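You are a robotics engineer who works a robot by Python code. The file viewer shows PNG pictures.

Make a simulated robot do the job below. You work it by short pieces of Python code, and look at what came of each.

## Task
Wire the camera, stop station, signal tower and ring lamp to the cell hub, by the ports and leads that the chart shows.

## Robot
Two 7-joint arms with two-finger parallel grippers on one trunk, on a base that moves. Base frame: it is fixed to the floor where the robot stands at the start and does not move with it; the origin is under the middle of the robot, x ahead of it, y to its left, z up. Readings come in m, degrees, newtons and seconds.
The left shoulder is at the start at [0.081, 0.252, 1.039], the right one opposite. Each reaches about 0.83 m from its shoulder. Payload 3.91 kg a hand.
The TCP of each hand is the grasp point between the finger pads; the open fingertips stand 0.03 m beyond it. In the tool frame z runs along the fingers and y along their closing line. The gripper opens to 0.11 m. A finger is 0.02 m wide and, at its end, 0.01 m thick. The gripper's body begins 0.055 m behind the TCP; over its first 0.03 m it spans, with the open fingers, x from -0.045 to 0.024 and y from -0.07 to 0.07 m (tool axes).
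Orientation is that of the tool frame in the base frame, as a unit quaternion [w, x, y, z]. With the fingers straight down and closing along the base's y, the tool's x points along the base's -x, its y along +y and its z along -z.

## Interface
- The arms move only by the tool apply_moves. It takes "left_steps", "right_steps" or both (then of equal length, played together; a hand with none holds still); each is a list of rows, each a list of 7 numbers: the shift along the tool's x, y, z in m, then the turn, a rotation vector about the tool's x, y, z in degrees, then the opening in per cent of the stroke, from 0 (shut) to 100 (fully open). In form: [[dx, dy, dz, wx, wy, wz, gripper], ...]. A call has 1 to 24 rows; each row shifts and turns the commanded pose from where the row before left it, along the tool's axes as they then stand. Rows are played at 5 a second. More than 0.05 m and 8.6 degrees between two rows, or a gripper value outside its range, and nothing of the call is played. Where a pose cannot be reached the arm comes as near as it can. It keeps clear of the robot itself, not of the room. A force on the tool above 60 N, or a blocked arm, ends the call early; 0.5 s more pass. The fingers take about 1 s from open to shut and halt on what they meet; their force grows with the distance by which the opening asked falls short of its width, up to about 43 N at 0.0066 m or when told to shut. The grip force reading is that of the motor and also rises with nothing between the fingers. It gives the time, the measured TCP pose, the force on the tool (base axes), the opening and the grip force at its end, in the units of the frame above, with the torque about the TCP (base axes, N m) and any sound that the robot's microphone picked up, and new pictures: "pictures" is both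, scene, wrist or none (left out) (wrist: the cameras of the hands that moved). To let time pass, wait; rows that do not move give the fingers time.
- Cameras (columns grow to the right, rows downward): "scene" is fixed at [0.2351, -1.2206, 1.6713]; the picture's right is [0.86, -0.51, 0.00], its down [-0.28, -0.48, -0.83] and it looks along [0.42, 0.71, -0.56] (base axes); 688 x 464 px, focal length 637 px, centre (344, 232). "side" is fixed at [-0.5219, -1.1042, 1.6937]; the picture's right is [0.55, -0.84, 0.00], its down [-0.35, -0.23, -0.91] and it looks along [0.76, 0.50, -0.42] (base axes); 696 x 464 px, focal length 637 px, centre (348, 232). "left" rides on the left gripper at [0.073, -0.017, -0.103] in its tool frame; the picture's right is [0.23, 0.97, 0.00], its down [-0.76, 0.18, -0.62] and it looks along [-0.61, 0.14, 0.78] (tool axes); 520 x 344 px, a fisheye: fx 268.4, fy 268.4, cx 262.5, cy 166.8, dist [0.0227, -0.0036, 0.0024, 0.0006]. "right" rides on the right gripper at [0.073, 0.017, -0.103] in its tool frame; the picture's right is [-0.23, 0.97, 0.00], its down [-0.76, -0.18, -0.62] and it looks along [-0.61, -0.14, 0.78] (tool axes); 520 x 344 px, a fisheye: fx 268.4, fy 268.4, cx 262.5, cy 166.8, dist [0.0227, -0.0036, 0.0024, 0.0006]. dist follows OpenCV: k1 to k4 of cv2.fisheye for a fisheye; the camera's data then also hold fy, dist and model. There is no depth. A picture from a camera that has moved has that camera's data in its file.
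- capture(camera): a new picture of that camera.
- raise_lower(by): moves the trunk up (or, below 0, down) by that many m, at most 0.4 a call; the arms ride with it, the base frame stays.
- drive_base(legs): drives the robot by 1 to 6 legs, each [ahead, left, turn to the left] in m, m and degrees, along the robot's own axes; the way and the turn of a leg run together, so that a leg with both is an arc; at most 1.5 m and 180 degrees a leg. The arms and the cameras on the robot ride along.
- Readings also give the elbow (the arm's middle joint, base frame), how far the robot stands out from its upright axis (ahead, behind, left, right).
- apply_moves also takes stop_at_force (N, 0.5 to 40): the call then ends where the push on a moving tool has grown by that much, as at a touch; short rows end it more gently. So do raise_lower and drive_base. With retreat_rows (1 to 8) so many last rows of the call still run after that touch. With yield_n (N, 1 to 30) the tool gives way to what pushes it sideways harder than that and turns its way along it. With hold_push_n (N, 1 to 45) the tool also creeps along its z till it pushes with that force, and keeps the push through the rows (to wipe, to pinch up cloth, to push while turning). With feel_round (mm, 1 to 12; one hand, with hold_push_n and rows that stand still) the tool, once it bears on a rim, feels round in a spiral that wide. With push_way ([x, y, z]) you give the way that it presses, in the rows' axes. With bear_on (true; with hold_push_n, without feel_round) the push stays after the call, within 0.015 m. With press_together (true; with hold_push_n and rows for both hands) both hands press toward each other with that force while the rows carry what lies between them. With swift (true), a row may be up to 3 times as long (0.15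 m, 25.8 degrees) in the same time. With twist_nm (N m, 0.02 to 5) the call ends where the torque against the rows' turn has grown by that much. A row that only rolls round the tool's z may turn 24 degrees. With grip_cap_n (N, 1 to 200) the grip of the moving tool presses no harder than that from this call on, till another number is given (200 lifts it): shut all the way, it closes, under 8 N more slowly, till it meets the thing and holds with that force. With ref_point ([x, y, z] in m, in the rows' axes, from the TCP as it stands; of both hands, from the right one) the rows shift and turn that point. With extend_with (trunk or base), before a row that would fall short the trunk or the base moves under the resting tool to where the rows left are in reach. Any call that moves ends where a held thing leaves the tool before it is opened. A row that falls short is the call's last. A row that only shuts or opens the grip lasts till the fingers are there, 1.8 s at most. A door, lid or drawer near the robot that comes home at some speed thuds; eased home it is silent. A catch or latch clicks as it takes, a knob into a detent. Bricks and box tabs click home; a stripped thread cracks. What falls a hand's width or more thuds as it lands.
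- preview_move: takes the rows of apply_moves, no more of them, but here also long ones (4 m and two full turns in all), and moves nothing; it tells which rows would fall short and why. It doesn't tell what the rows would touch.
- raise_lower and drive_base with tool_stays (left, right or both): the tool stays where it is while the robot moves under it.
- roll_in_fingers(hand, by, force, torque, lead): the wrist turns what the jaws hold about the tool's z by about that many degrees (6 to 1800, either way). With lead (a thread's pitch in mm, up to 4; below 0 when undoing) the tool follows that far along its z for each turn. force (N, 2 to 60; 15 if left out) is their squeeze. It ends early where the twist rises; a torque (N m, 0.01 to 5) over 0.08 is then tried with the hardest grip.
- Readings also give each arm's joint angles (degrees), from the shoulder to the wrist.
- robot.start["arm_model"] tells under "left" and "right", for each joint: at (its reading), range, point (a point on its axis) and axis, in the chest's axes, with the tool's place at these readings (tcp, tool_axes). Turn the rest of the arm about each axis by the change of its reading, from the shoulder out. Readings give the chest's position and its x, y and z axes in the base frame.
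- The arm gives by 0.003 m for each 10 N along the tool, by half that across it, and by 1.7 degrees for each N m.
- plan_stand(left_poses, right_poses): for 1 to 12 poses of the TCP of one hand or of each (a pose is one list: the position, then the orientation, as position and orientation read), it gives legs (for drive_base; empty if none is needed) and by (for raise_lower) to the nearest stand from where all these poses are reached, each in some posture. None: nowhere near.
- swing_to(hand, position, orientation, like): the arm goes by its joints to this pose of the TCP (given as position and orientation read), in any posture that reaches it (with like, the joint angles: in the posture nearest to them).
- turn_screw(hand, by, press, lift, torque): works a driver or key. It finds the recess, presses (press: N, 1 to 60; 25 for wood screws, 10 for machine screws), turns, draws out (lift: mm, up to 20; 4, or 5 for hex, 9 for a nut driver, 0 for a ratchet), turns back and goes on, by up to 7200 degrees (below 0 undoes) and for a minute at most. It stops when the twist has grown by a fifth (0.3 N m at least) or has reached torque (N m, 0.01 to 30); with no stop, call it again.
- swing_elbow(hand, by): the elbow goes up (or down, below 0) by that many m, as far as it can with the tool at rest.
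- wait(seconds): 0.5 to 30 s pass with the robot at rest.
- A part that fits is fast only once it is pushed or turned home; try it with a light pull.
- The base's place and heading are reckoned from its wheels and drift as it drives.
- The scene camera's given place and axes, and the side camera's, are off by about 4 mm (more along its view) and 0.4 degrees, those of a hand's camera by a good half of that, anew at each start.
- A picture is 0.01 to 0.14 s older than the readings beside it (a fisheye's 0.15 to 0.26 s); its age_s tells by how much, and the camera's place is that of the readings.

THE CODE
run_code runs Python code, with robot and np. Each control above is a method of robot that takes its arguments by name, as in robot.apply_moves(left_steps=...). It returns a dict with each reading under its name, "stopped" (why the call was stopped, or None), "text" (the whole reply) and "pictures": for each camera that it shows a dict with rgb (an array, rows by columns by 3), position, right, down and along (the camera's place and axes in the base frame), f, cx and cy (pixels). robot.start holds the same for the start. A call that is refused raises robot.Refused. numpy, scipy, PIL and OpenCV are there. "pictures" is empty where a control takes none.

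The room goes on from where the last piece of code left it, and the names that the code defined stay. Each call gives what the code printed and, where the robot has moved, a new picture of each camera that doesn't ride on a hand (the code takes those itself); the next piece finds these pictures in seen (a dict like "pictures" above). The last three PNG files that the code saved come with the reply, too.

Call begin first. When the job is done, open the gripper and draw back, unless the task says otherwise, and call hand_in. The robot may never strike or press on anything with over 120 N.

Request:
begin()

```text
The code runs in /workdir/runs/start0.
time: 0.0
left_position: [0.4249, 0.1958, 0.9508]
left_orientation: [0.001, 0.0, 1.0, 0.0]
left_force: [0.1, -0.3, 0.3]
left_wrist_torque: [0.0, 0.01, 0.01]
left_width: 0.1099
left_gripper_force: 0.0
left_joint angles: [113.0, 43.1, -57.8, 122.2, 96.9, -115.2, 78.5]
left_elbow: [0.3394, 0.4609, 1.0064]
right_position: [0.4958, -0.2107, 0.9466]
right_orientation: [0.001, 0.0, 1.0, -0.001]
right_force: [-0.1, 0.3, -0.8]
right_wrist_torque: [0.0, -0.01, 0.01]
right_width: 0.1102
right_gripper_force: 0.1
right_joint angles: [113.4, 40.5, -59.3, 107.2, 89.3, -115.2, 64.4]
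right_elbow: [0.3494, -0.4472, 1.0074]
trunk travel left (down, up): [-0.3, 0.214]
robot x, y, heading: [0.0001, 0.0014, -0.0]
stands out: [0.545, 0.316, 0.537, 0.526]
chest position: [0.0631, 0.0006, 1.0504]
chest axes: [[0.8328, 0.0, -0.5536], [0.0, 1.0, 0.0], [0.5536, 0.0, 0.8328]]
at 0 s; pictures: scene, side
```

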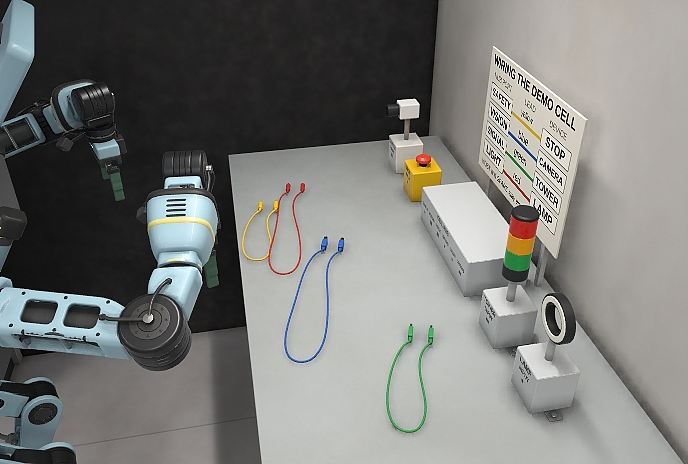

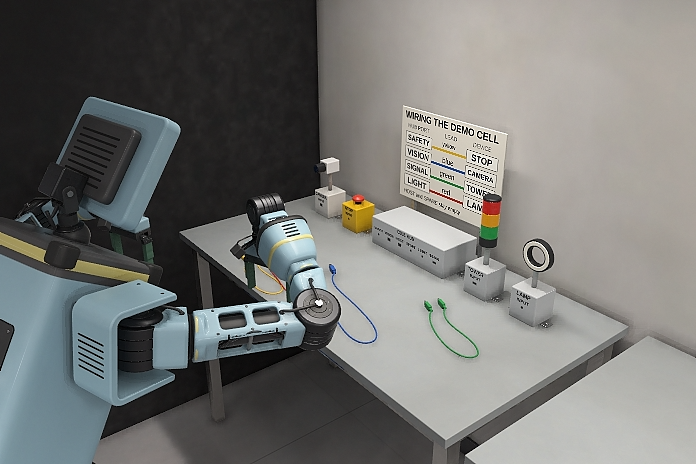

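```python
import numpy as np, cv2
from PIL import Image
print(robot.start.keys())
print(robot.start['arm_model'])
def save(p,name,s=1,crop=None):
    im=p['rgb'] if isinstance(p,dict) else p
    if crop: im=im[crop[1]:crop[3],crop[0]:crop[2]]
    if s!=1: im=cv2.resize(im,None,fx=s,fy=s,interpolation=cv2.INTER_CUBIC)
    Image.fromarray(np.ascontiguousarray(im)).save(name)
P={}
for c in ['scene','side','left','right']:
    r=robot.capture(camera=c); P[c]=r['pictures'][c]
    print(c,{k:v for k,v in P[c].items() if k!='rgb'})
save(P['side'],'a.png',4,(300,90,580,340))
save(P['left'],'b.png',2);save(P['right'],'c.png',2)
```

```text
dict_keys(['stopped', 'text', 'time', 'left_position', 'left_orientation', 'left_force', 'left_wrist_torque', 'left_width', 'left_gripper_force', 'left_joint angles', 'left_elbow', 'right_position', 'right_orientation', 'right_force', 'right_wrist_torque', 'right_width', 'right_gripper_force', 'right_joint angles', 'right_elbow', 'trunk travel left (down, up)', 'robot x, y, heading', 'stands out', 'chest position', 'chest axes', 'pictures', 'arm_model'])
{'left': {'at': [113.03, 43.06, -57.77, 122.21, 96.95, -115.17, 78.52], 'range': [[-66.0, 170.0], [-23.0, 147.0], [-147.0, 147.0], [2.0, 144.0], [-164.0, 164.0], [-115.0, 115.0], [-172.0, 172.0]], 'point': [[0.02, 0.182, 0.0], [0.02, 0.252, 0.0], [0.0871, 0.3202, 0.0285], [0.2535, 0.4607, 0.1166], [0.2673, 0.381, 0.18], [0.2495, 0.1957, 0.2748], [0.28, 0.1957, 0.229]], 'axis': [[0.0, -1.0, 0.0], [-0.3912, 0.0, 0.9203], [-0.6724, -0.6828, -0.2858], [0.666, -0.3896, -0.6361], [0.0851, 0.8869, -0.4541], [-0.8162, -0.1993, -0.5423], [-0.5534, 0.0, 0.8329]], 'slides': [False, False, False, False, False, False, False], 'tcp': [0.3547, 0.1957, 0.1166], 'tool_axes': [[-0.8329, -0.0003, -0.5534], [-0.0002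, 1.0, -0.0002], [0.5534, 0.0, -0.8329]]}, 'right': {'at': [113.36, 40.51, -59.26, 107.22, 89.26, -115.17, 64.41], 'range': [[-66.0, 170.0], [-23.0, 147.0], [-147.0, 147.0], [2.0, 144.0], [-164.0, 164.0], [-115.0, 115.0], [-172.0, 172.0]], 'point': [[0.02, -0.182, 0.0], [0.02, -0.252, 0.0], [0.0897, -0.3169, 0.0301], [0.2616, -0.4486, 0.121], [0.2931, -0.3811, 0.1919], [0.3118, -0.2106, 0.311], [0.3423, -0.2106, 0.2653]], 'axis': [[0.0, -1.0, 0.0], [0.3965, 0.0, -0.9181], [0.698, -0.6496, 0.3014], [-0.6456, -0.3886, 0.6575], [0.0894, 0.8165, 0.5703], [0.7501, -0.4319, 0.5008], [0.555, -0.0006, -0.8318]], 'slides': [False, False, False, False, False, False, False], 'tcp': [0.4173, -0.2107, 0.153], 'tool_axes': [[-0.8318, -0.0001, -0.555], [0.0003, 1.0, -0.0005], [0.555, -0.0006, -0.8318]]}}
scene {'position': array([ 0.2351, -1.2206,  1.6713]), 'right': array([ 0.8609, -0.5088,  0.    ]), 'down': array([-0.2839, -0.4805, -0.8298]), 'along': array([ 0.4221,  0.7144, -0.5581]), 'f': 637.4, 'cx': 344.0, 'cy': 232.0, 'age_s': 0.016}
side {'position': array([-0.5219, -1.1042,  1.6937]), 'right': array([ 0.5498, -0.8353,  0.    ]), 'down': array([-0.3476, -0.2288, -0.9093]), 'along': array([ 0.7595,  0.5   , -0.4161]), 'f': 637.4, 'cx': 348.0, 'cy': 232.0, 'age_s': 0.022}
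left {'position': array([0.3513, 0.1796, 1.0516]), 'right': array([-0.229 ,  0.9735,  0.0014]), 'down': array([0.7622, 0.1783, 0.6223]), 'along': array([ 0.6056,  0.1436, -0.7827]), 'f': 268.4, 'cx': 262.5, 'cy': 166.8, 'fy': 268.4, 'dist': array([ 0.0227, -0.0036,  0.0024,  0.0006]), 'model': 'fisheye', 'age_s': 0.202}
right {'position': array([ 0.4231, -0.1935,  1.0499]), 'right': array([0.2272, 0.9739, 0.0012]), 'down': array([ 0.7609, -0.1783,  0.6238]), 'along': array([ 0.6077, -0.1409, -0.7815]), 'f': 268.4, 'cx': 262.5, 'cy': 166.8, 'fy': 268.4, 'dist': array([ 0.0227, -0.0036,  0.0024,  0.0006]), 'model': 'fisheye', 'age_s': 0.256}
at 0 s; pictures: a.png, b.png, c.png
```

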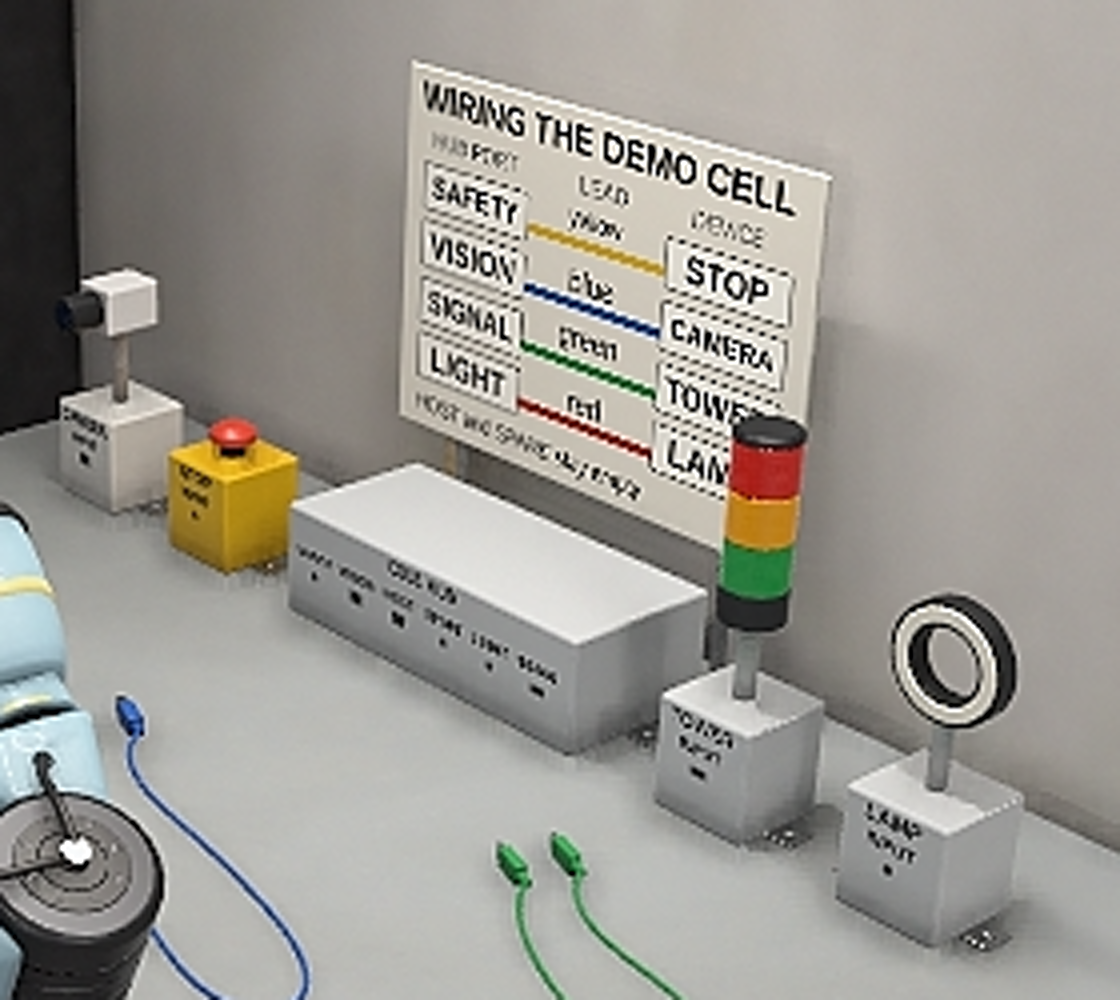

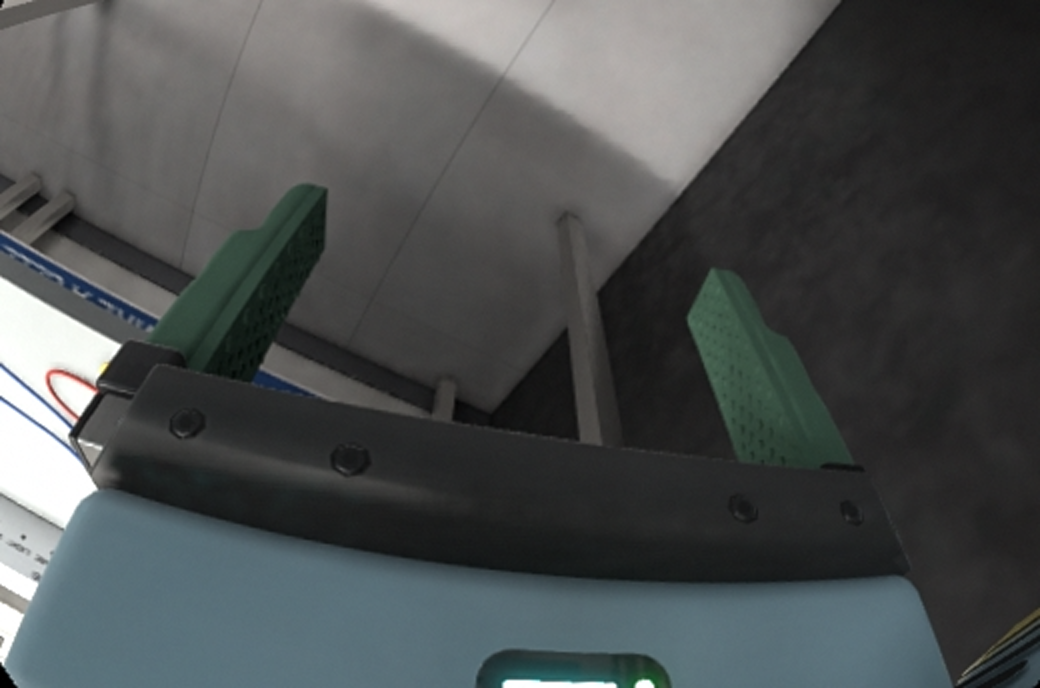

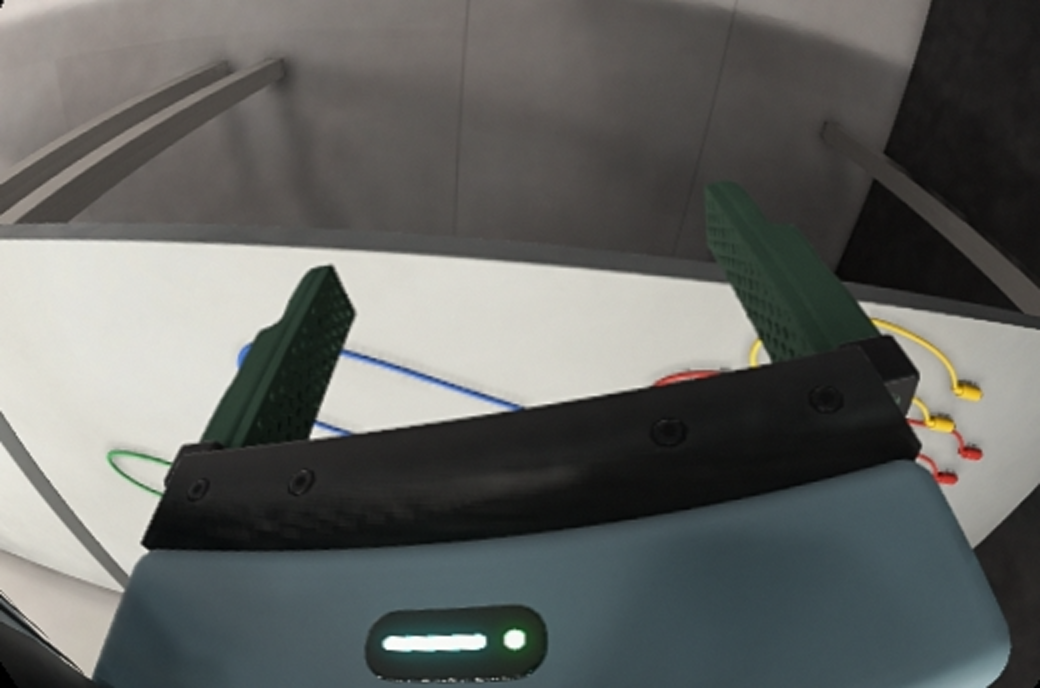

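```python
from scipy.spatial.transform import Rotation as Rot
def ray(p,u,v):
    x=(u-p['cx'])/p['f']; y=(v-p['cy'])/p.get('fy',p['f'])
    if p.get('model')=='fisheye':
        td=np.hypot(x,y); k=p['dist']; t=td
        for _ in range(20):
            t=td/(1+k[0]*t**2+k[1]*t**4+k[2]*t**6+k[3]*t**8)
        s=np.sin(t)/td if td>1e-9 else 1
        d=np.array([x*s,y*s,np.cos(t)])
    else: d=np.array([x,y,1.])
    D=d[0]*p['right']+d[1]*p['down']+d[2]*p['along']
    return np.array(p['position']),D/np.linalg.norm(D)
def proj(p,X):
    d=np.array(X)-p['position']; c=np.array([d@p['right'],d@p['down'],d@p['along']])
    if p.get('model')=='fisheye':
        r=np.hypot(c[0],c[1]); t=np.arctan2(r,c[2]);k=p['dist']
        td=t*(1+k[0]*t**2+k[1]*t**4+k[2]*t**6+k[3]*t**8)
        return np.array([p['cx']+p['f']*td*c[0]/r,p['cy']+p['fy']*td*c[1]/r])
    return np.array([p['cx']+p['f']*c[0]/c[2],p['cy']+p['f']*c[1]/c[2]])
def tri(obs):
    A=np.zeros((3,3));b=np.zeros(3)
    for p,u,v in obs:
        o,d=ray(p,u,v); M=np.eye(3)-np.outer(d,d);A+=M;b+=M@o
    X=np.linalg.solve(A,b)
    return X,[np.round(proj(p,X)-[u,v],1) for p,u,v in obs]
def onz(p,u,v,z):
    o,d=ray(p,u,v); return o+d*(z-o[2])/d[2]
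np.set_printoptions(precision=4,suppress=True)
for n,a,b in [('tablecorner',(229,155),(179,231)),('green1',(410.5,334),(428,305.5)),('green2',(431,335),(441.5,303)),('blue2',(341,245),(332,269)),('estop',(423,158),(358,198)),
 ('hubcorner',(467,263),(444,251)),('hubcorner_l',(422,189),(373,216)),('hub bottom',(466,296),(442.5,278)),('lamp corner',(534,378),(535,298))]:
    print(n,tri([(P['scene'],*a),(P['side'],*b)]))
save(P['scene'],'a.png',4,(220,160,460,440))
save(P['scene'],'b.png',3,(370,40,620,440))
```

```text
tablecorner (array([0.8265, 0.4782, 0.7779]), [array([-0.4, -1.9]), array([0.5, 1.6])])
green1 (array([ 0.8269, -0.4764,  0.7988]), [array([-0.7, -2.3]), array([0.9, 1.5])])
green2 (array([ 0.8602, -0.4999,  0.7983]), [array([-0.7, -2. ]), array([0.8, 1.2])])
blue2 (array([ 0.868 , -0.1336,  0.7921]), [array([-0.4, -1.6]), array([0.5, 1.1])])
estop (array([ 1.1865, -0.0217,  0.8924]), [array([-0.3, -1.2]), array([0.3, 0.9])])
hubcorner (array([ 0.9928, -0.4371,  0.8844]), [array([-0.4, -1.3]), array([0.5, 0.9])])
hubcorner_l (array([ 1.0999, -0.1354,  0.8816]), [array([-0.5, -2. ]), array([0.6, 1.4])])
hub bottom (array([ 1.0063, -0.433 ,  0.7886]), [array([-0.5, -1.6]), array([0.6, 1.1])])
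lamp corner (array([ 0.8861, -0.7384,  0.8798]), [array([-0.7, -1.7]), array([0.7, 0.9])])
at 0 s; pictures: a.png, b.png
```

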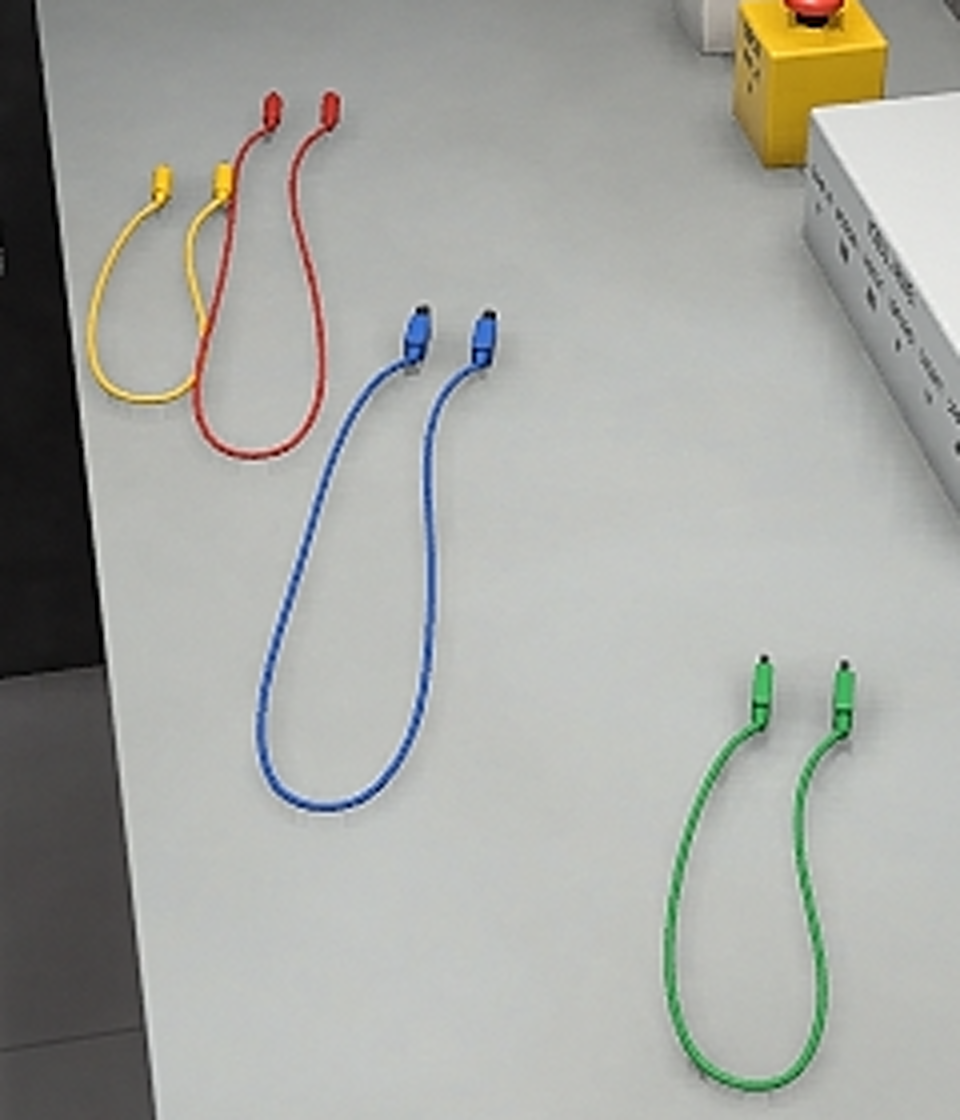

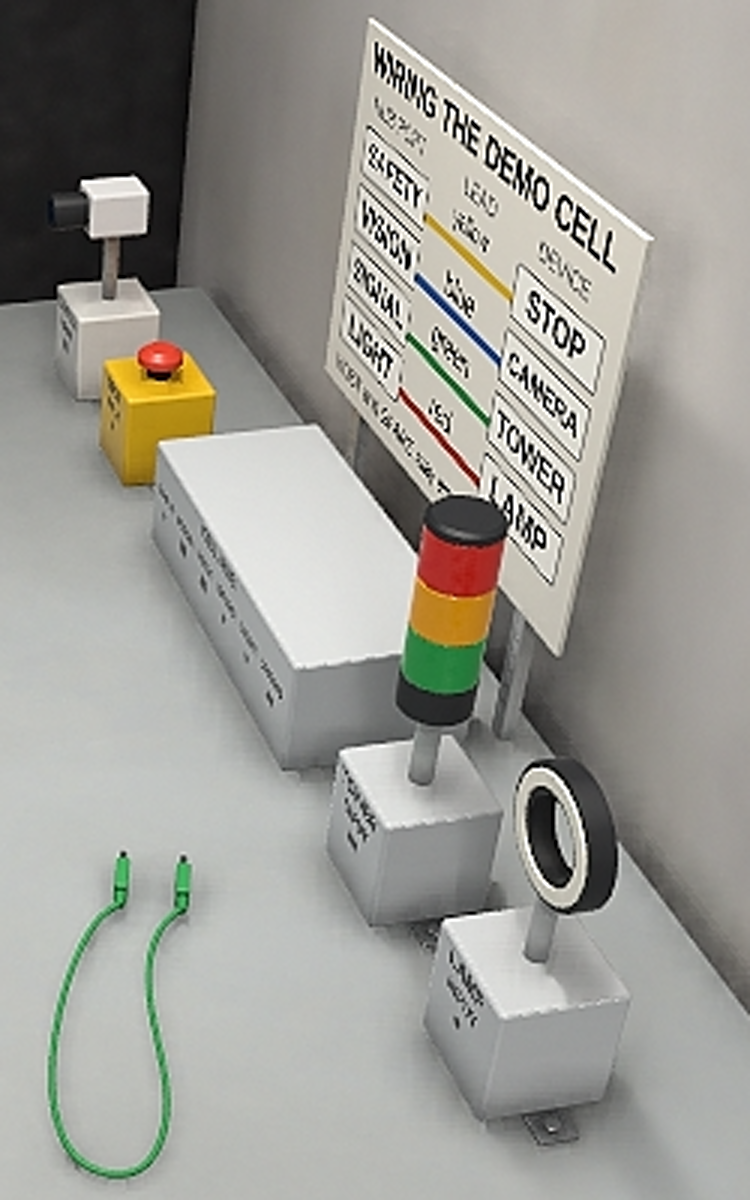

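```python
S=dict(robot.start)
def upd(r):
    for k,v in r.items():
        if k not in('pictures',): S[k]=v
    return r
def q2R(q): return Rot.from_quat([q[1],q[2],q[3],q[0]]).as_matrix()
def R2q(R):
    q=Rot.from_matrix(R).as_quat(); return [q[3],q[0],q[1],q[2]]
def pose(h): return np.array(S[h+'_position'],float),q2R(S[h+'_orientation'])
TH=np.radians(-19.5)
def setframe(th):
    global TH,RT
    TH=th; RT=Rot.from_euler('z',TH).as_matrix()
setframe(TH)
def W(n,t,z): return RT@np.array([n,t,z])
def T(X): return RT.T@np.array(X)
R0=np.diag([-1.,1,-1])
def ori(yaw=0,tilt=0,roll=0,spin=0):
    # yaw rel. to table normal; tilt: fingers lean forward; roll about heading axis; spin about tool z
    return RT@Rot.from_euler('z',yaw,degrees=True).as_matrix()@Rot.from_euler('x',roll,degrees=True).as_matrix()@Rot.from_euler('y',-tilt,degrees=True).as_matrix()@R0@Rot.from_euler('z',spin,degrees=True).as_matrix()
G={'left':100,'right':100}
def rows_to(p0,Ra,p1,Rb,g,step=0.04,ang=7.5,n=None):
    rv=Rot.from_matrix(Ra.T@Rb).as_rotvec(); d=p1-p0
    if n is None: n=max(1,int(np.ceil(max(np.linalg.norm(d)/step,np.degrees(np.linalg.norm(rv))/ang))))
    rows=[];R=Ra.copy();dR=Rot.from_rotvec(rv/n).as_matrix()
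    for i in range(n):
        rows.append([*map(float,R.T@d/n),*map(float,np.degrees(rv/n)),float(g)]);R=R@dR
    return rows
def stat(h):
    p,R=pose(h)
    print(h,'T',T(p),'F',np.round(T(S[h+'_force']),1),'w',S[h+'_width'],'gf',S[h+'_gripper_force'],'q',S[h+'_joint angles'],'stop',S.get('stopped'))
def move(h,p1=None,Rb=None,g=None,step=0.04,ang=7.5,quiet=False,**kw):
    p0,Ra=pose(h)
    p1=p0 if p1 is None else np.array(p1,float); Rb=Ra if Rb is None else Rb
    if g is not None: G[h]=g
    rows=rows_to(p0,Ra,p1,Rb,G[h],step,ang)
    for i in range(0,len(rows),24):
        r=upd(robot.apply_moves(**{h+'_steps':rows[i:i+24]},**kw))
        if r['stopped']: break
    p,R=pose(h)
    if not quiet:
        stat(h);print('  err',T(p-p1)*1000,np.degrees(Rot.from_matrix(R@Rb.T).as_rotvec()).round(2))
    return r
def cap(c): return robot.capture(camera=c)['pictures'][c]
b=W(0.2,0.08,0);print(b)
r=upd(robot.drive_base(legs=[[float(b[0]),float(b[1]),-19.5]]))
print(r['text'])
```

```text
[0.2152 0.0086 0.    ]
time: 2.2
left_position: [0.6807, 0.0145, 0.9509]
left_orientation: [0.0, 0.171, 0.985, 0.0]
left_force: [-1.0, 0.5, 0.3]
left_wrist_torque: [0.02, -0.03, 0.01]
left_width: 0.1099
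left_gripper_force: 0.0
left_joint angles: [113.0, 43.1, -57.8, 122.2, 97.0, -115.2, 78.5]
left_elbow: [0.6944, 0.2912, 1.0074]
right_position: [0.6126, -0.3937, 0.9457]
right_orientation: [0.001, 0.17, 0.985, 0.0]
right_force: [0.0, -0.3, -0.1]
right_wrist_torque: [0.0, -0.04, 0.0]
right_width: 0.1102
right_gripper_force: 0.2
right_joint angles: [113.4, 40.5, -59.3, 107.2, 89.3, -115.2, 64.4]
right_elbow: [0.3937, -0.57, 1.0043]
trunk travel left (down, up): [-0.3, 0.214]
robot x, y, heading: [0.2182, -0.0285, -19.6]
stands out: [0.545, 0.316, 0.537, 0.526]
chest position: [0.2763, -0.0499, 1.0494]
chest axes: [[0.7846, -0.2798, -0.5533], [0.3359, 0.9419, 0.0], [0.5212, -0.1858, 0.833]]
at 2 s; pictures: scene, side
```

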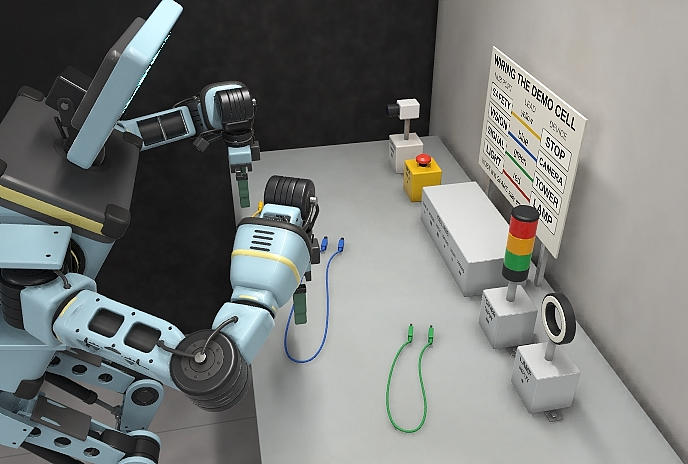

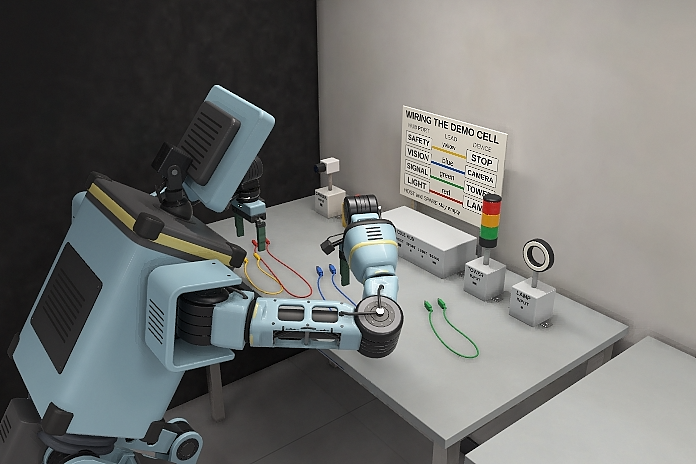

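```python
def prev(h,p1,Rb):
    p0,Ra=pose(h); rows=rows_to(p0,Ra,np.array(p1),Rb,G[h],n=6)
    print(robot.preview_move(**{h+'_steps':rows})['text'])
prev('right',W(0.97,-0.02,0.90),ori(0,35))
prev('left',W(0.97,0.30,0.90),ori(0,35))
move('right',W(0.97,-0.02,0.90),ori(0,35))
move('left',W(0.97,0.30,0.90),ori(0,35))
A1=cap('right');B1=cap('left')
save(A1['rgb'][::-1,::-1],'a.png',2);save(B1['rgb'][::-1,::-1],'b.png',2)
```

```text
every row is in reach
every row is in reach
right T [ 0.9731 -0.0183  0.8976] F [-0.1 -0.7  0.1] w 0.1102 gf 0.0 q [120.4, 5.7, -78.5, 51.6, 55.2, -72.5, 47.6] stop None
  err [ 3.1303  1.6872 -2.4   ] [-0.1   0.43 -0.23]
left T [0.9659 0.2996 0.9027] F [-0.5 -0.1  0.9] w 0.1099 gf 0.0 q [119.5, 32.3, -77.4, 68.2, 62.1, -70.0, 37.4] stop None
  err [-4.1085 -0.3938  2.7   ] [0.36 0.09 0.04]
at 6 s; pictures: scene, side, a.png, b.png
```

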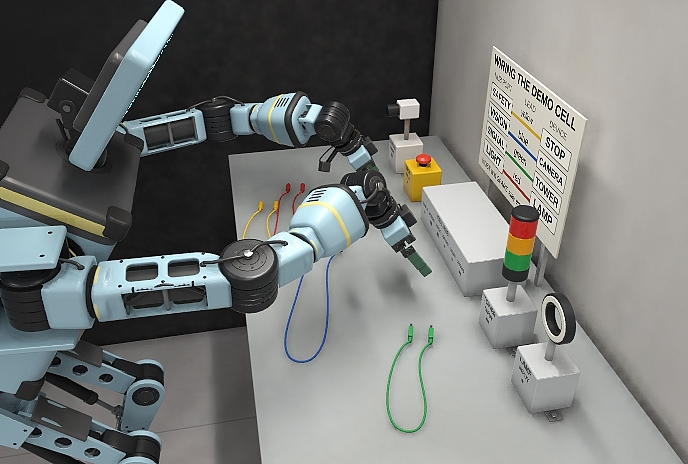

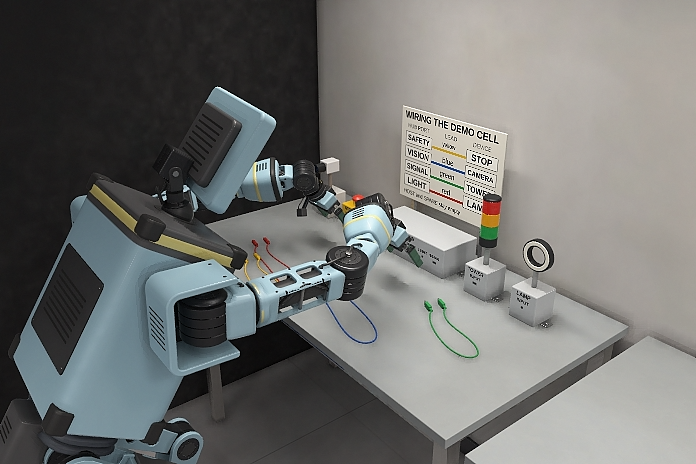

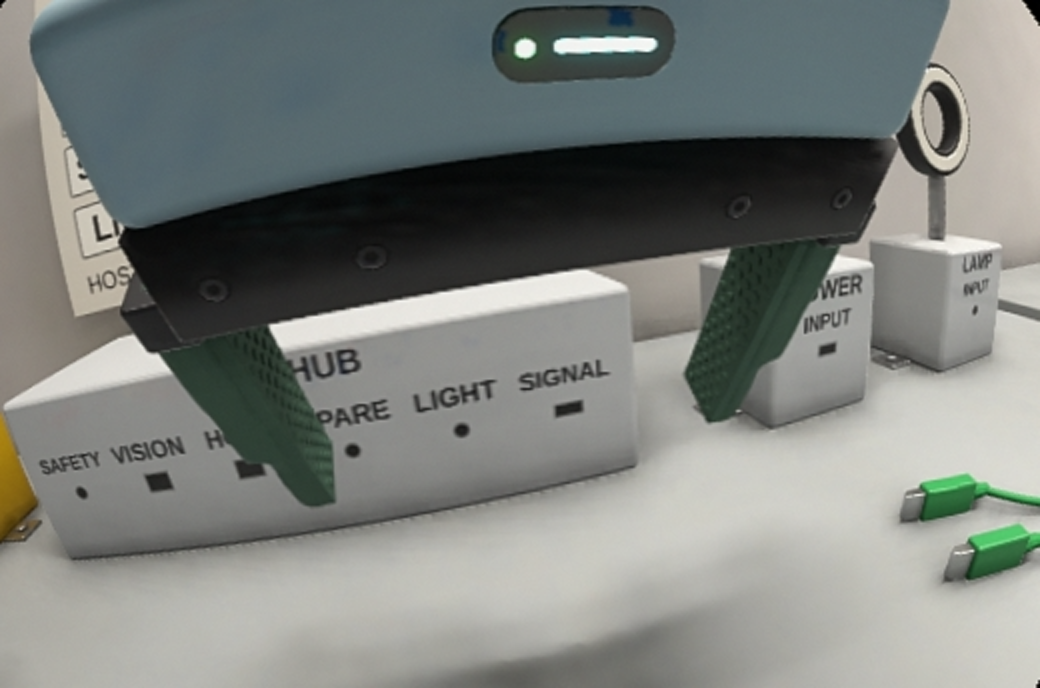

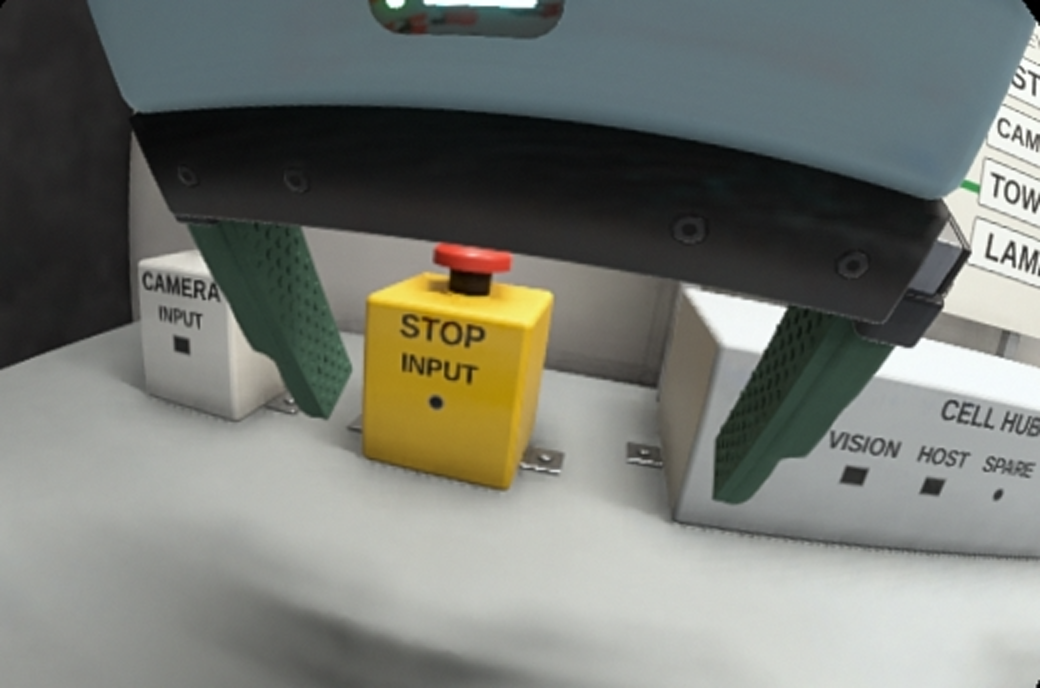

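```python
def projN(p,X):
    d=X-p['position']; c=np.stack([d@p['right'],d@p['down'],d@p['along']],-1)
    if p.get('model')=='fisheye':
        r=np.hypot(c[...,0],c[...,1])+1e-12; t=np.arctan2(r,c[...,2]);k=p['dist']
        td=t*(1+k[0]*t**2+k[1]*t**4+k[2]*t**6+k[3]*t**8)
        return p['cx']+p['f']*td*c[...,0]/r,p['cy']+p['fy']*td*c[...,1]/r
    return p['cx']+p['f']*c[...,0]/c[...,2],p['cy']+p['f']*c[...,1]/c[...,2]
def ortho(p,C,ex,ey,w,h,res):
    xs=(np.arange(w)-w/2)*res;ys=(np.arange(h)-h/2)*res
    X=C+xs[None,:,None]*ex+ys[:,None,None]*ey
    u,v=projN(p,X)
    return cv2.remap(p['rgb'],u.astype(np.float32),v.astype(np.float32),cv2.INTER_CUBIC)
def look(p,X,fov=0.06,px=600,up=(0,0,1)):
    a=X-p['position'];a/=np.linalg.norm(a);ex=np.cross(a,up);ex/=np.linalg.norm(ex);ey=np.cross(a,ex)
    return ortho(p,np.array(X),ex,ey,px,px,fov/px)
def capp(h):
    r=robot.capture(camera=h);p=dict(r['pictures'][h])
    for k in ('left','right'):
        if k+'_position' in r: S[k+'_position']=r[k+'_position'];S[k+'_orientation']=r[k+'_orientation']
    p['tcp'],p['R']=pose(h);p['h']=h
    return p
print(robot.capture(camera='right').keys())
move('right',W(1.03,-0.02,0.86),ori(0,35))
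move('right',W(1.03,-0.02,0.86),ori(0,35))
robot.wait(seconds=0.5)
A2=capp('right')
save(A2['rgb'][::-1,::-1],'a.png',2)
move('right',W(0.95,-0.19,0.87),ori(0,15))
robot.wait(seconds=0.5)
A3=capp('right')
save(A3['rgb'][::-1,::-1],'b.png',2)
save(look(A3,W(0.94,-0.18,0.79),0.12,900),'c.png')
```

```text
dict_keys(['stopped', 'text', 'taken', 'pictures'])
right T [ 1.0173 -0.0214  0.8636] F [-0.2 -0.3 -0.1] w 0.1102 gf 0.1 q [120.1, -11.5, -74.7, 11.6, 58.8, -57.6, 26.7] stop None
  err [-12.6901  -1.445    3.6   ] [ 0.07 -0.08  0.09]
right T [ 1.0173 -0.0215  0.8639] F [-0.1  0.8 -0.6] w 0.1102 gf 0.0 q [120.2, -11.5, -74.7, 11.6, 58.8, -57.6, 26.8] stop None
  err [-12.6567  -1.5393   3.9   ] [-0.01 -0.32  0.19]
right T [ 0.9517 -0.1887  0.8793] F [ 0.6 -0.4 -0.2] w 0.1102 gf 0.0 q [118.8, 20.2, -71.2, 48.3, 68.5, -85.9, 25.6] stop None
  err [1.6919 1.2552 9.3   ] [-0.03 -0.15  0.1 ]
at 11 s; pictures: scene, side, a.png, b.png, c.png
```

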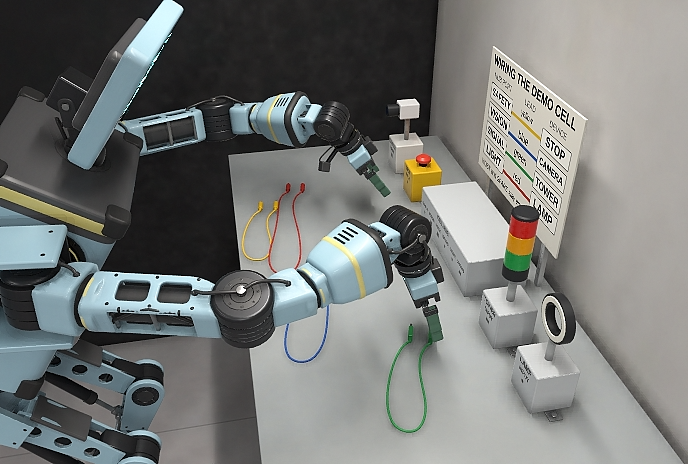

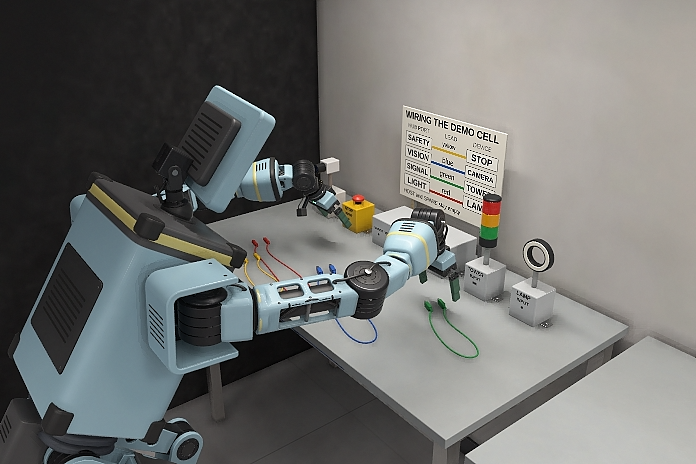

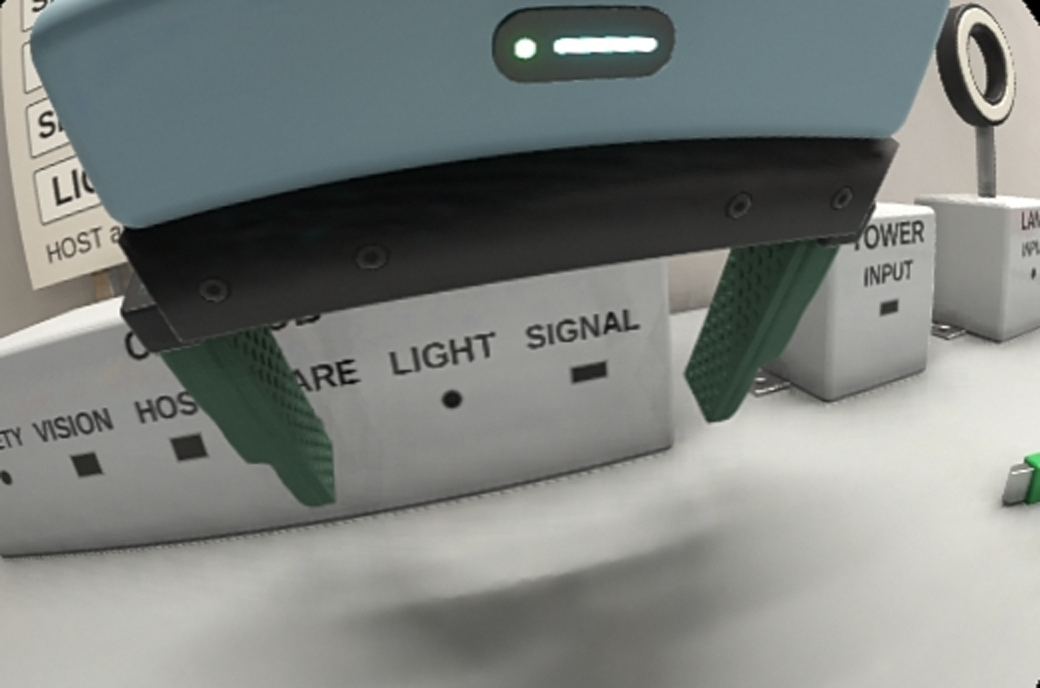

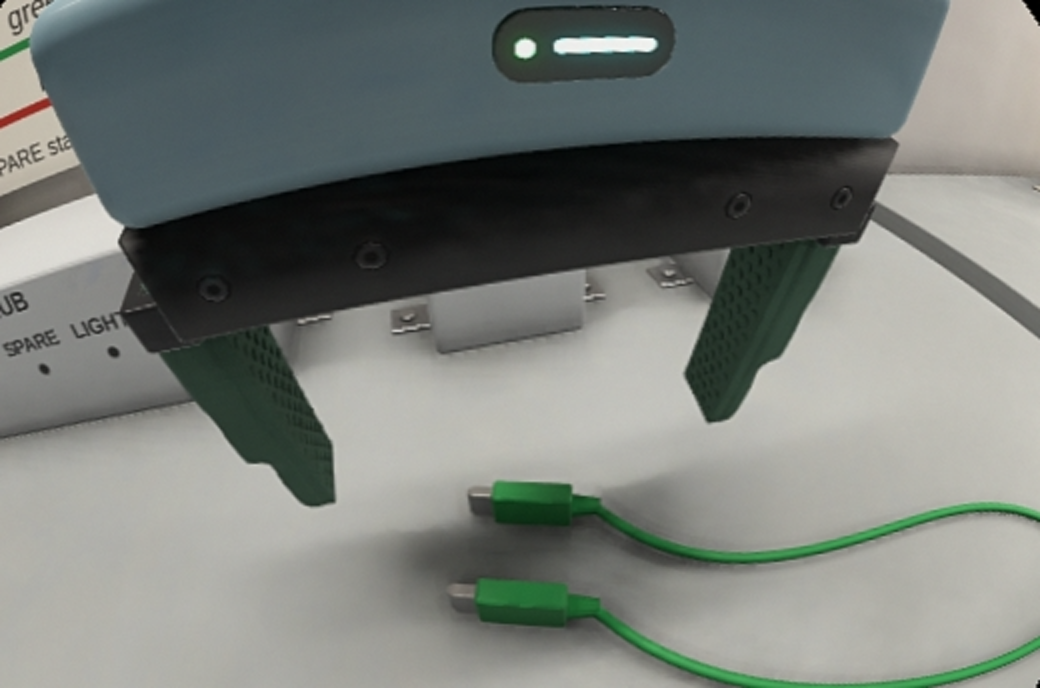

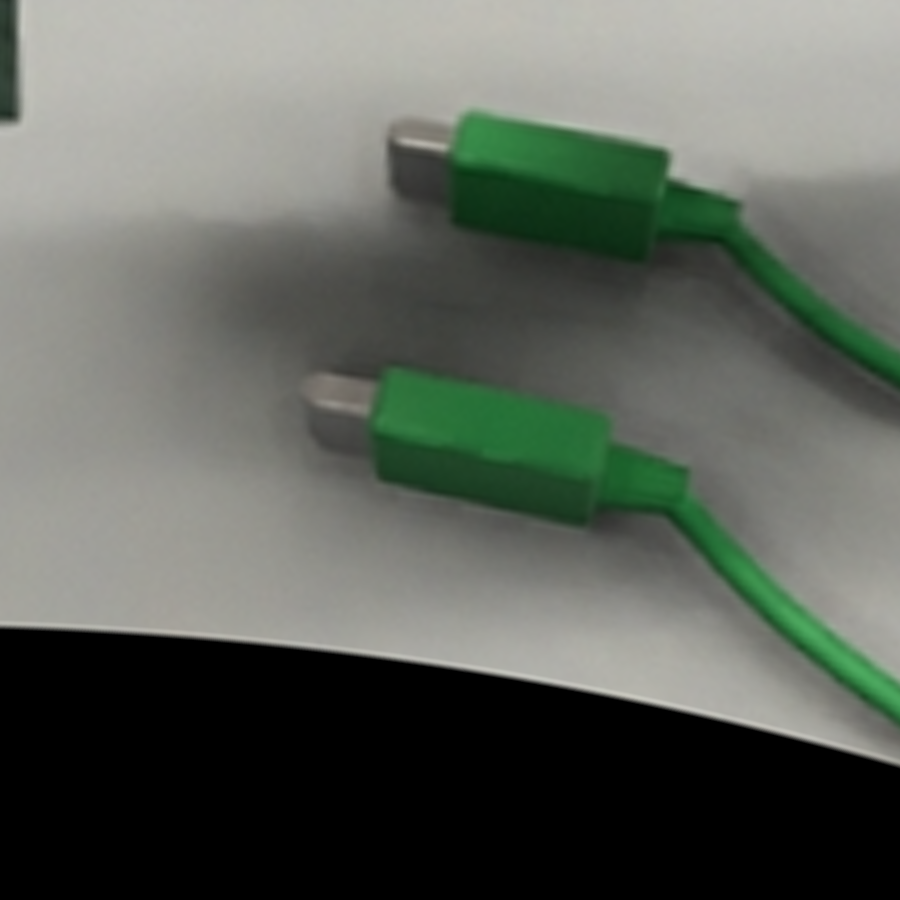

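```python
sc=seen['scene']
for (u,v) in [(163,385),(163,400),(158,450),(125,330),(70,400)]:
    o,d=ray(sc,u,v);o=T(o);d=T(d)
    for t in (-0.1,0.046): print((u,v),o+d*(t-o[1])/d[1])
print(T(onz(sc,229,155,0.78)),T(onz(sc,261,463,0.78)))
move('right',W(0.95,-0.19,0.92),ori(0,15))
prev('right',W(0.94,-0.17,0.86),ori(-90,20))
prev('right',W(0.94,-0.17,0.86),ori(90,20))
prev('left',W(0.94,-0.17,0.86),ori(-90,20))
```

```text
(163, 385) [ 0.4379 -0.1     0.673 ]
(163, 385) [0.4092 0.046  0.5231]
(163, 400) [ 0.4311 -0.1     0.6291]
(163, 400) [0.4014 0.046  0.4725]
(158, 450) [ 0.3962 -0.1     0.4732]
(158, 450) [0.3612 0.046  0.2933]
(125, 330) [ 0.3919 -0.1     0.8341]
(125, 330) [0.3563 0.046  0.7083]
(70, 400) [ 0.2536 -0.1     0.6679]
(70, 400) [0.1972 0.046  0.5172]
[0.6199 0.7094 0.78  ] [ 0.6216 -0.407   0.78  ]
right T [ 0.9484 -0.1912  0.9173] F [-0.  -0.5  0.9] w 0.1102 gf 0.1 q [122.0, 20.1, -69.9, 48.2, 68.8, -89.9, 25.1] stop None
  err [-1.5838 -1.1778 -2.7   ] [-0.23 -0.    0.07]
right hand would fall short: row 6 (row 6: the arm is stretched; short by 0.006 m and 9.0 degrees; the last pose is in reach with the trunk moved by -0.1 m; with extend_with the robot looks for a place from which the rows are in reach)
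every row is in reach
left hand would fall short: row 4, 5, 6 (row 4: the arm is stretched; short by 0.026 m and 5.0 degrees; no clear posture reaches the last pose from here; it does with the base 0.141 m ahead and -0.141 to the left; with extend_with the robot looks for a place from which the rows are in reach)
at 12 s; pictures: scene, side
```

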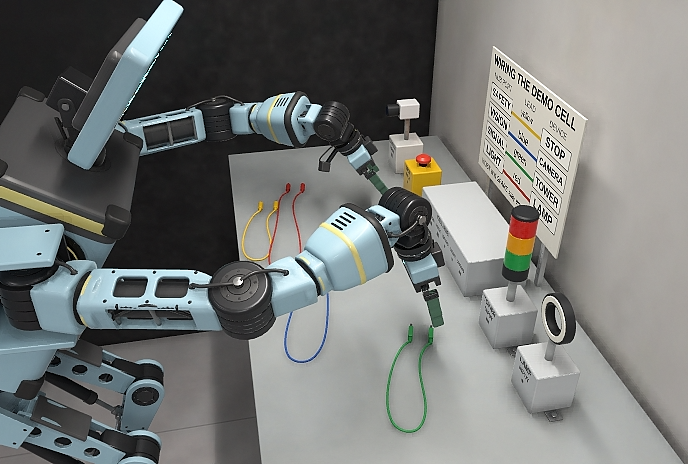

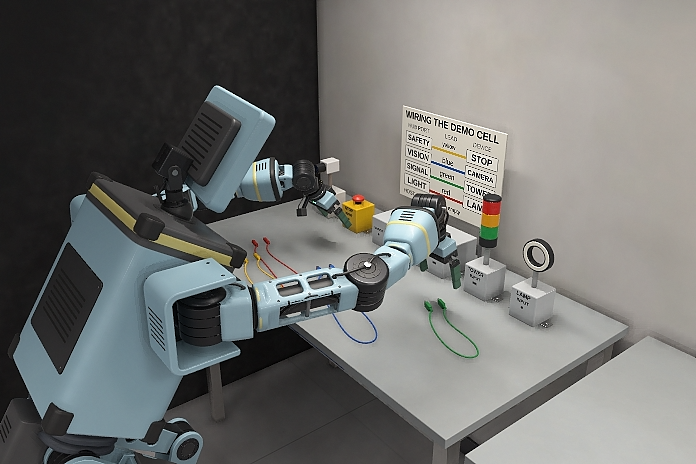

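```python
r=upd(robot.drive_base(legs=[[0.14,0,0]],tool_stays='both'))
print(r['text'])
stat('left');stat('right')
prev('right',W(0.94,-0.17,0.86),ori(-90,20))
prev('right',W(0.94,-0.17,0.86),ori(90,20))
prev('left',W(0.94,-0.17,0.86),ori(-90,20))
```

```text
time: 14.8
left_position: [1.011, -0.0412, 0.9004]
left_orientation: [0.295, 0.161, 0.941, -0.049]
left_force: [-0.3, -0.5, 0.1]
left_wrist_torque: [-0.01, -0.01, -0.01]
left_width: 0.1099
left_gripper_force: 0.1
left_joint angles: [114.1, 50.7, -75.2, 108.2, 57.5, -79.6, 57.0]
left_elbow: [0.8067, 0.2852, 1.0111]
right_position: [0.828, -0.4965, 0.9174]
right_orientation: [0.128, 0.168, 0.977, -0.023]
right_force: [0.2, -0.7, -0.1]
right_wrist_torque: [0.0, 0.09, -0.01]
right_width: 0.1102
right_gripper_force: 0.2
right_joint angles: [114.9, 41.6, -67.8, 96.8, 73.2, -97.9, 50.5]
right_elbow: [0.5195, -0.6195, 1.013]
trunk travel left (down, up): [-0.303, 0.211]
robot x, y, heading: [0.3471, -0.0774, -19.7]
stands out: [0.639, 0.315, 0.564, 0.529]
chest position: [0.4066, -0.0974, 1.0519]
chest axes: [[0.7852, -0.2814, -0.5516], [0.3374, 0.9414, 0.0], [0.5192, -0.1861, 0.8341]]
left T [0.9668 0.2986 0.9004] F [-0.1 -0.6  0.1] w 0.1099 gf 0.1 q [114.1, 50.7, -75.2, 108.2, 57.5, -79.6, 57.0] stop None
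right T [ 0.9462 -0.1916  0.9174] F [ 0.4 -0.6 -0.1] w 0.1102 gf 0.2 q [114.9, 41.6, -67.8, 96.8, 73.2, -97.9, 50.5] stop None
every row is in reach
every row is in reach
left hand would fall short: row 6 (row 6: the arm would meet the robot's body; short by 0.035 m and 7.0 degrees; no clear posture reaches the last pose from here; it does with the base 0.1 m ahead and 0.0 to the left; it does with the tool turned by [-27.0, -12.0, 7.0] degrees about the base axes; with extend_with the robot looks for a place from which the rows are in reach)
at 15 s; pictures: scene, side
```

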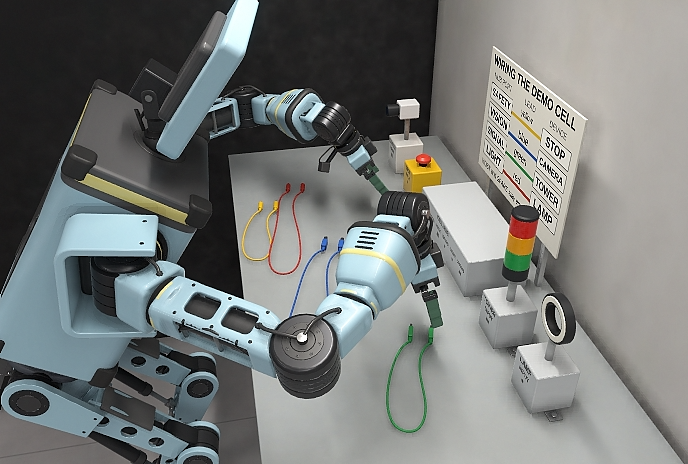

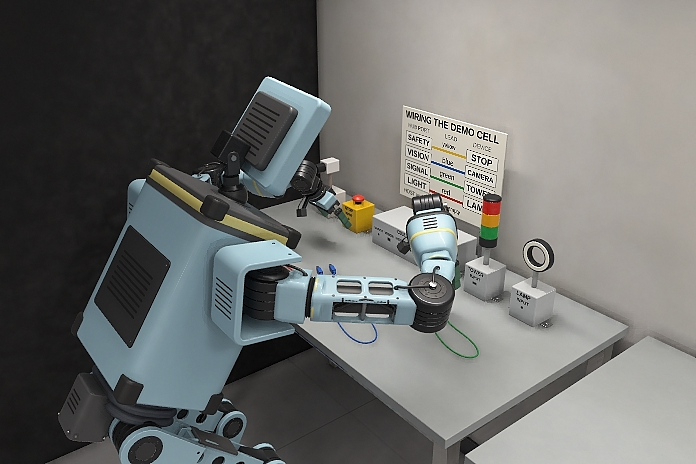

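```python
def goto(h,p1=None,Rb=None,g=None,tol=0.0004,it=2,quiet=False,**kw):
    p0,Ra=pose(h)
    p1=p0 if p1 is None else np.array(p1,float); Rb=Ra if Rb is None else Rb
    r=move(h,p1,Rb,g,quiet=True,**kw)
    for i in range(it):
        p,R=pose(h)
        if r['stopped'] : break
        if np.linalg.norm(p-p1)<tol and np.degrees(Rot.from_matrix(R@Rb.T).magnitude())<0.25: break
        r=move(h,p1,Rb,quiet=True,**kw)
    p,R=pose(h)
    if not quiet: stat(h);print('  err',(T(p-p1)*1000).round(2),np.degrees(Rot.from_matrix(R@Rb.T).as_rotvec()).round(2))
    return r
def shot(h):
    upd(robot.wait(seconds=0.5)); return capp(h)
def flip(p): return p['rgb'][::-1,::-1]
goto('right',W(0.93,-0.17,0.90),ori(-90,20))
goto('right',W(0.935,-0.19,0.835),ori(-90,30))
A4=shot('right')
save(flip(A4),'a.png',2)
save(look(A4,W(0.94,-0.17,0.79),0.09,900),'b.png')
goto('left',W(0.87,0.17,0.86),ori(0,15))
B2=shot('left')
save(flip(B2),'c.png',2)
```

```text
right T [ 0.9304 -0.1703  0.8995] F [-0.5 -0.2 -0.5] w 0.1102 gf 0.0 q [132.8, 28.6, -98.2, 85.2, 87.3, -103.6, 144.6] stop None
  err [ 0.41 -0.29 -0.5 ] [0.11 0.11 0.05]
right T [ 0.9341 -0.191   0.8344] F [0.3 0.2 1. ] w 0.1102 gf 0.0 q [128.4, 26.1, -105.5, 84.0, 79.5, -102.3, 146.1] stop None
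  err [-0.85 -1.03 -0.6 ] [ 0.23 -0.13  0.31]
left T [0.8696 0.1697 0.8599] F [ 0.2  0.2 -0.1] w 0.1099 gf 0.1 q [112.7, 34.1, -76.9, 112.0, 69.8, -96.1, 74.3] stop None
  err [-0.37 -0.28 -0.1 ] [ 0.2   0.15 -0.34]
at 24 s; pictures: scene, side, a.png, b.png, c.png
```

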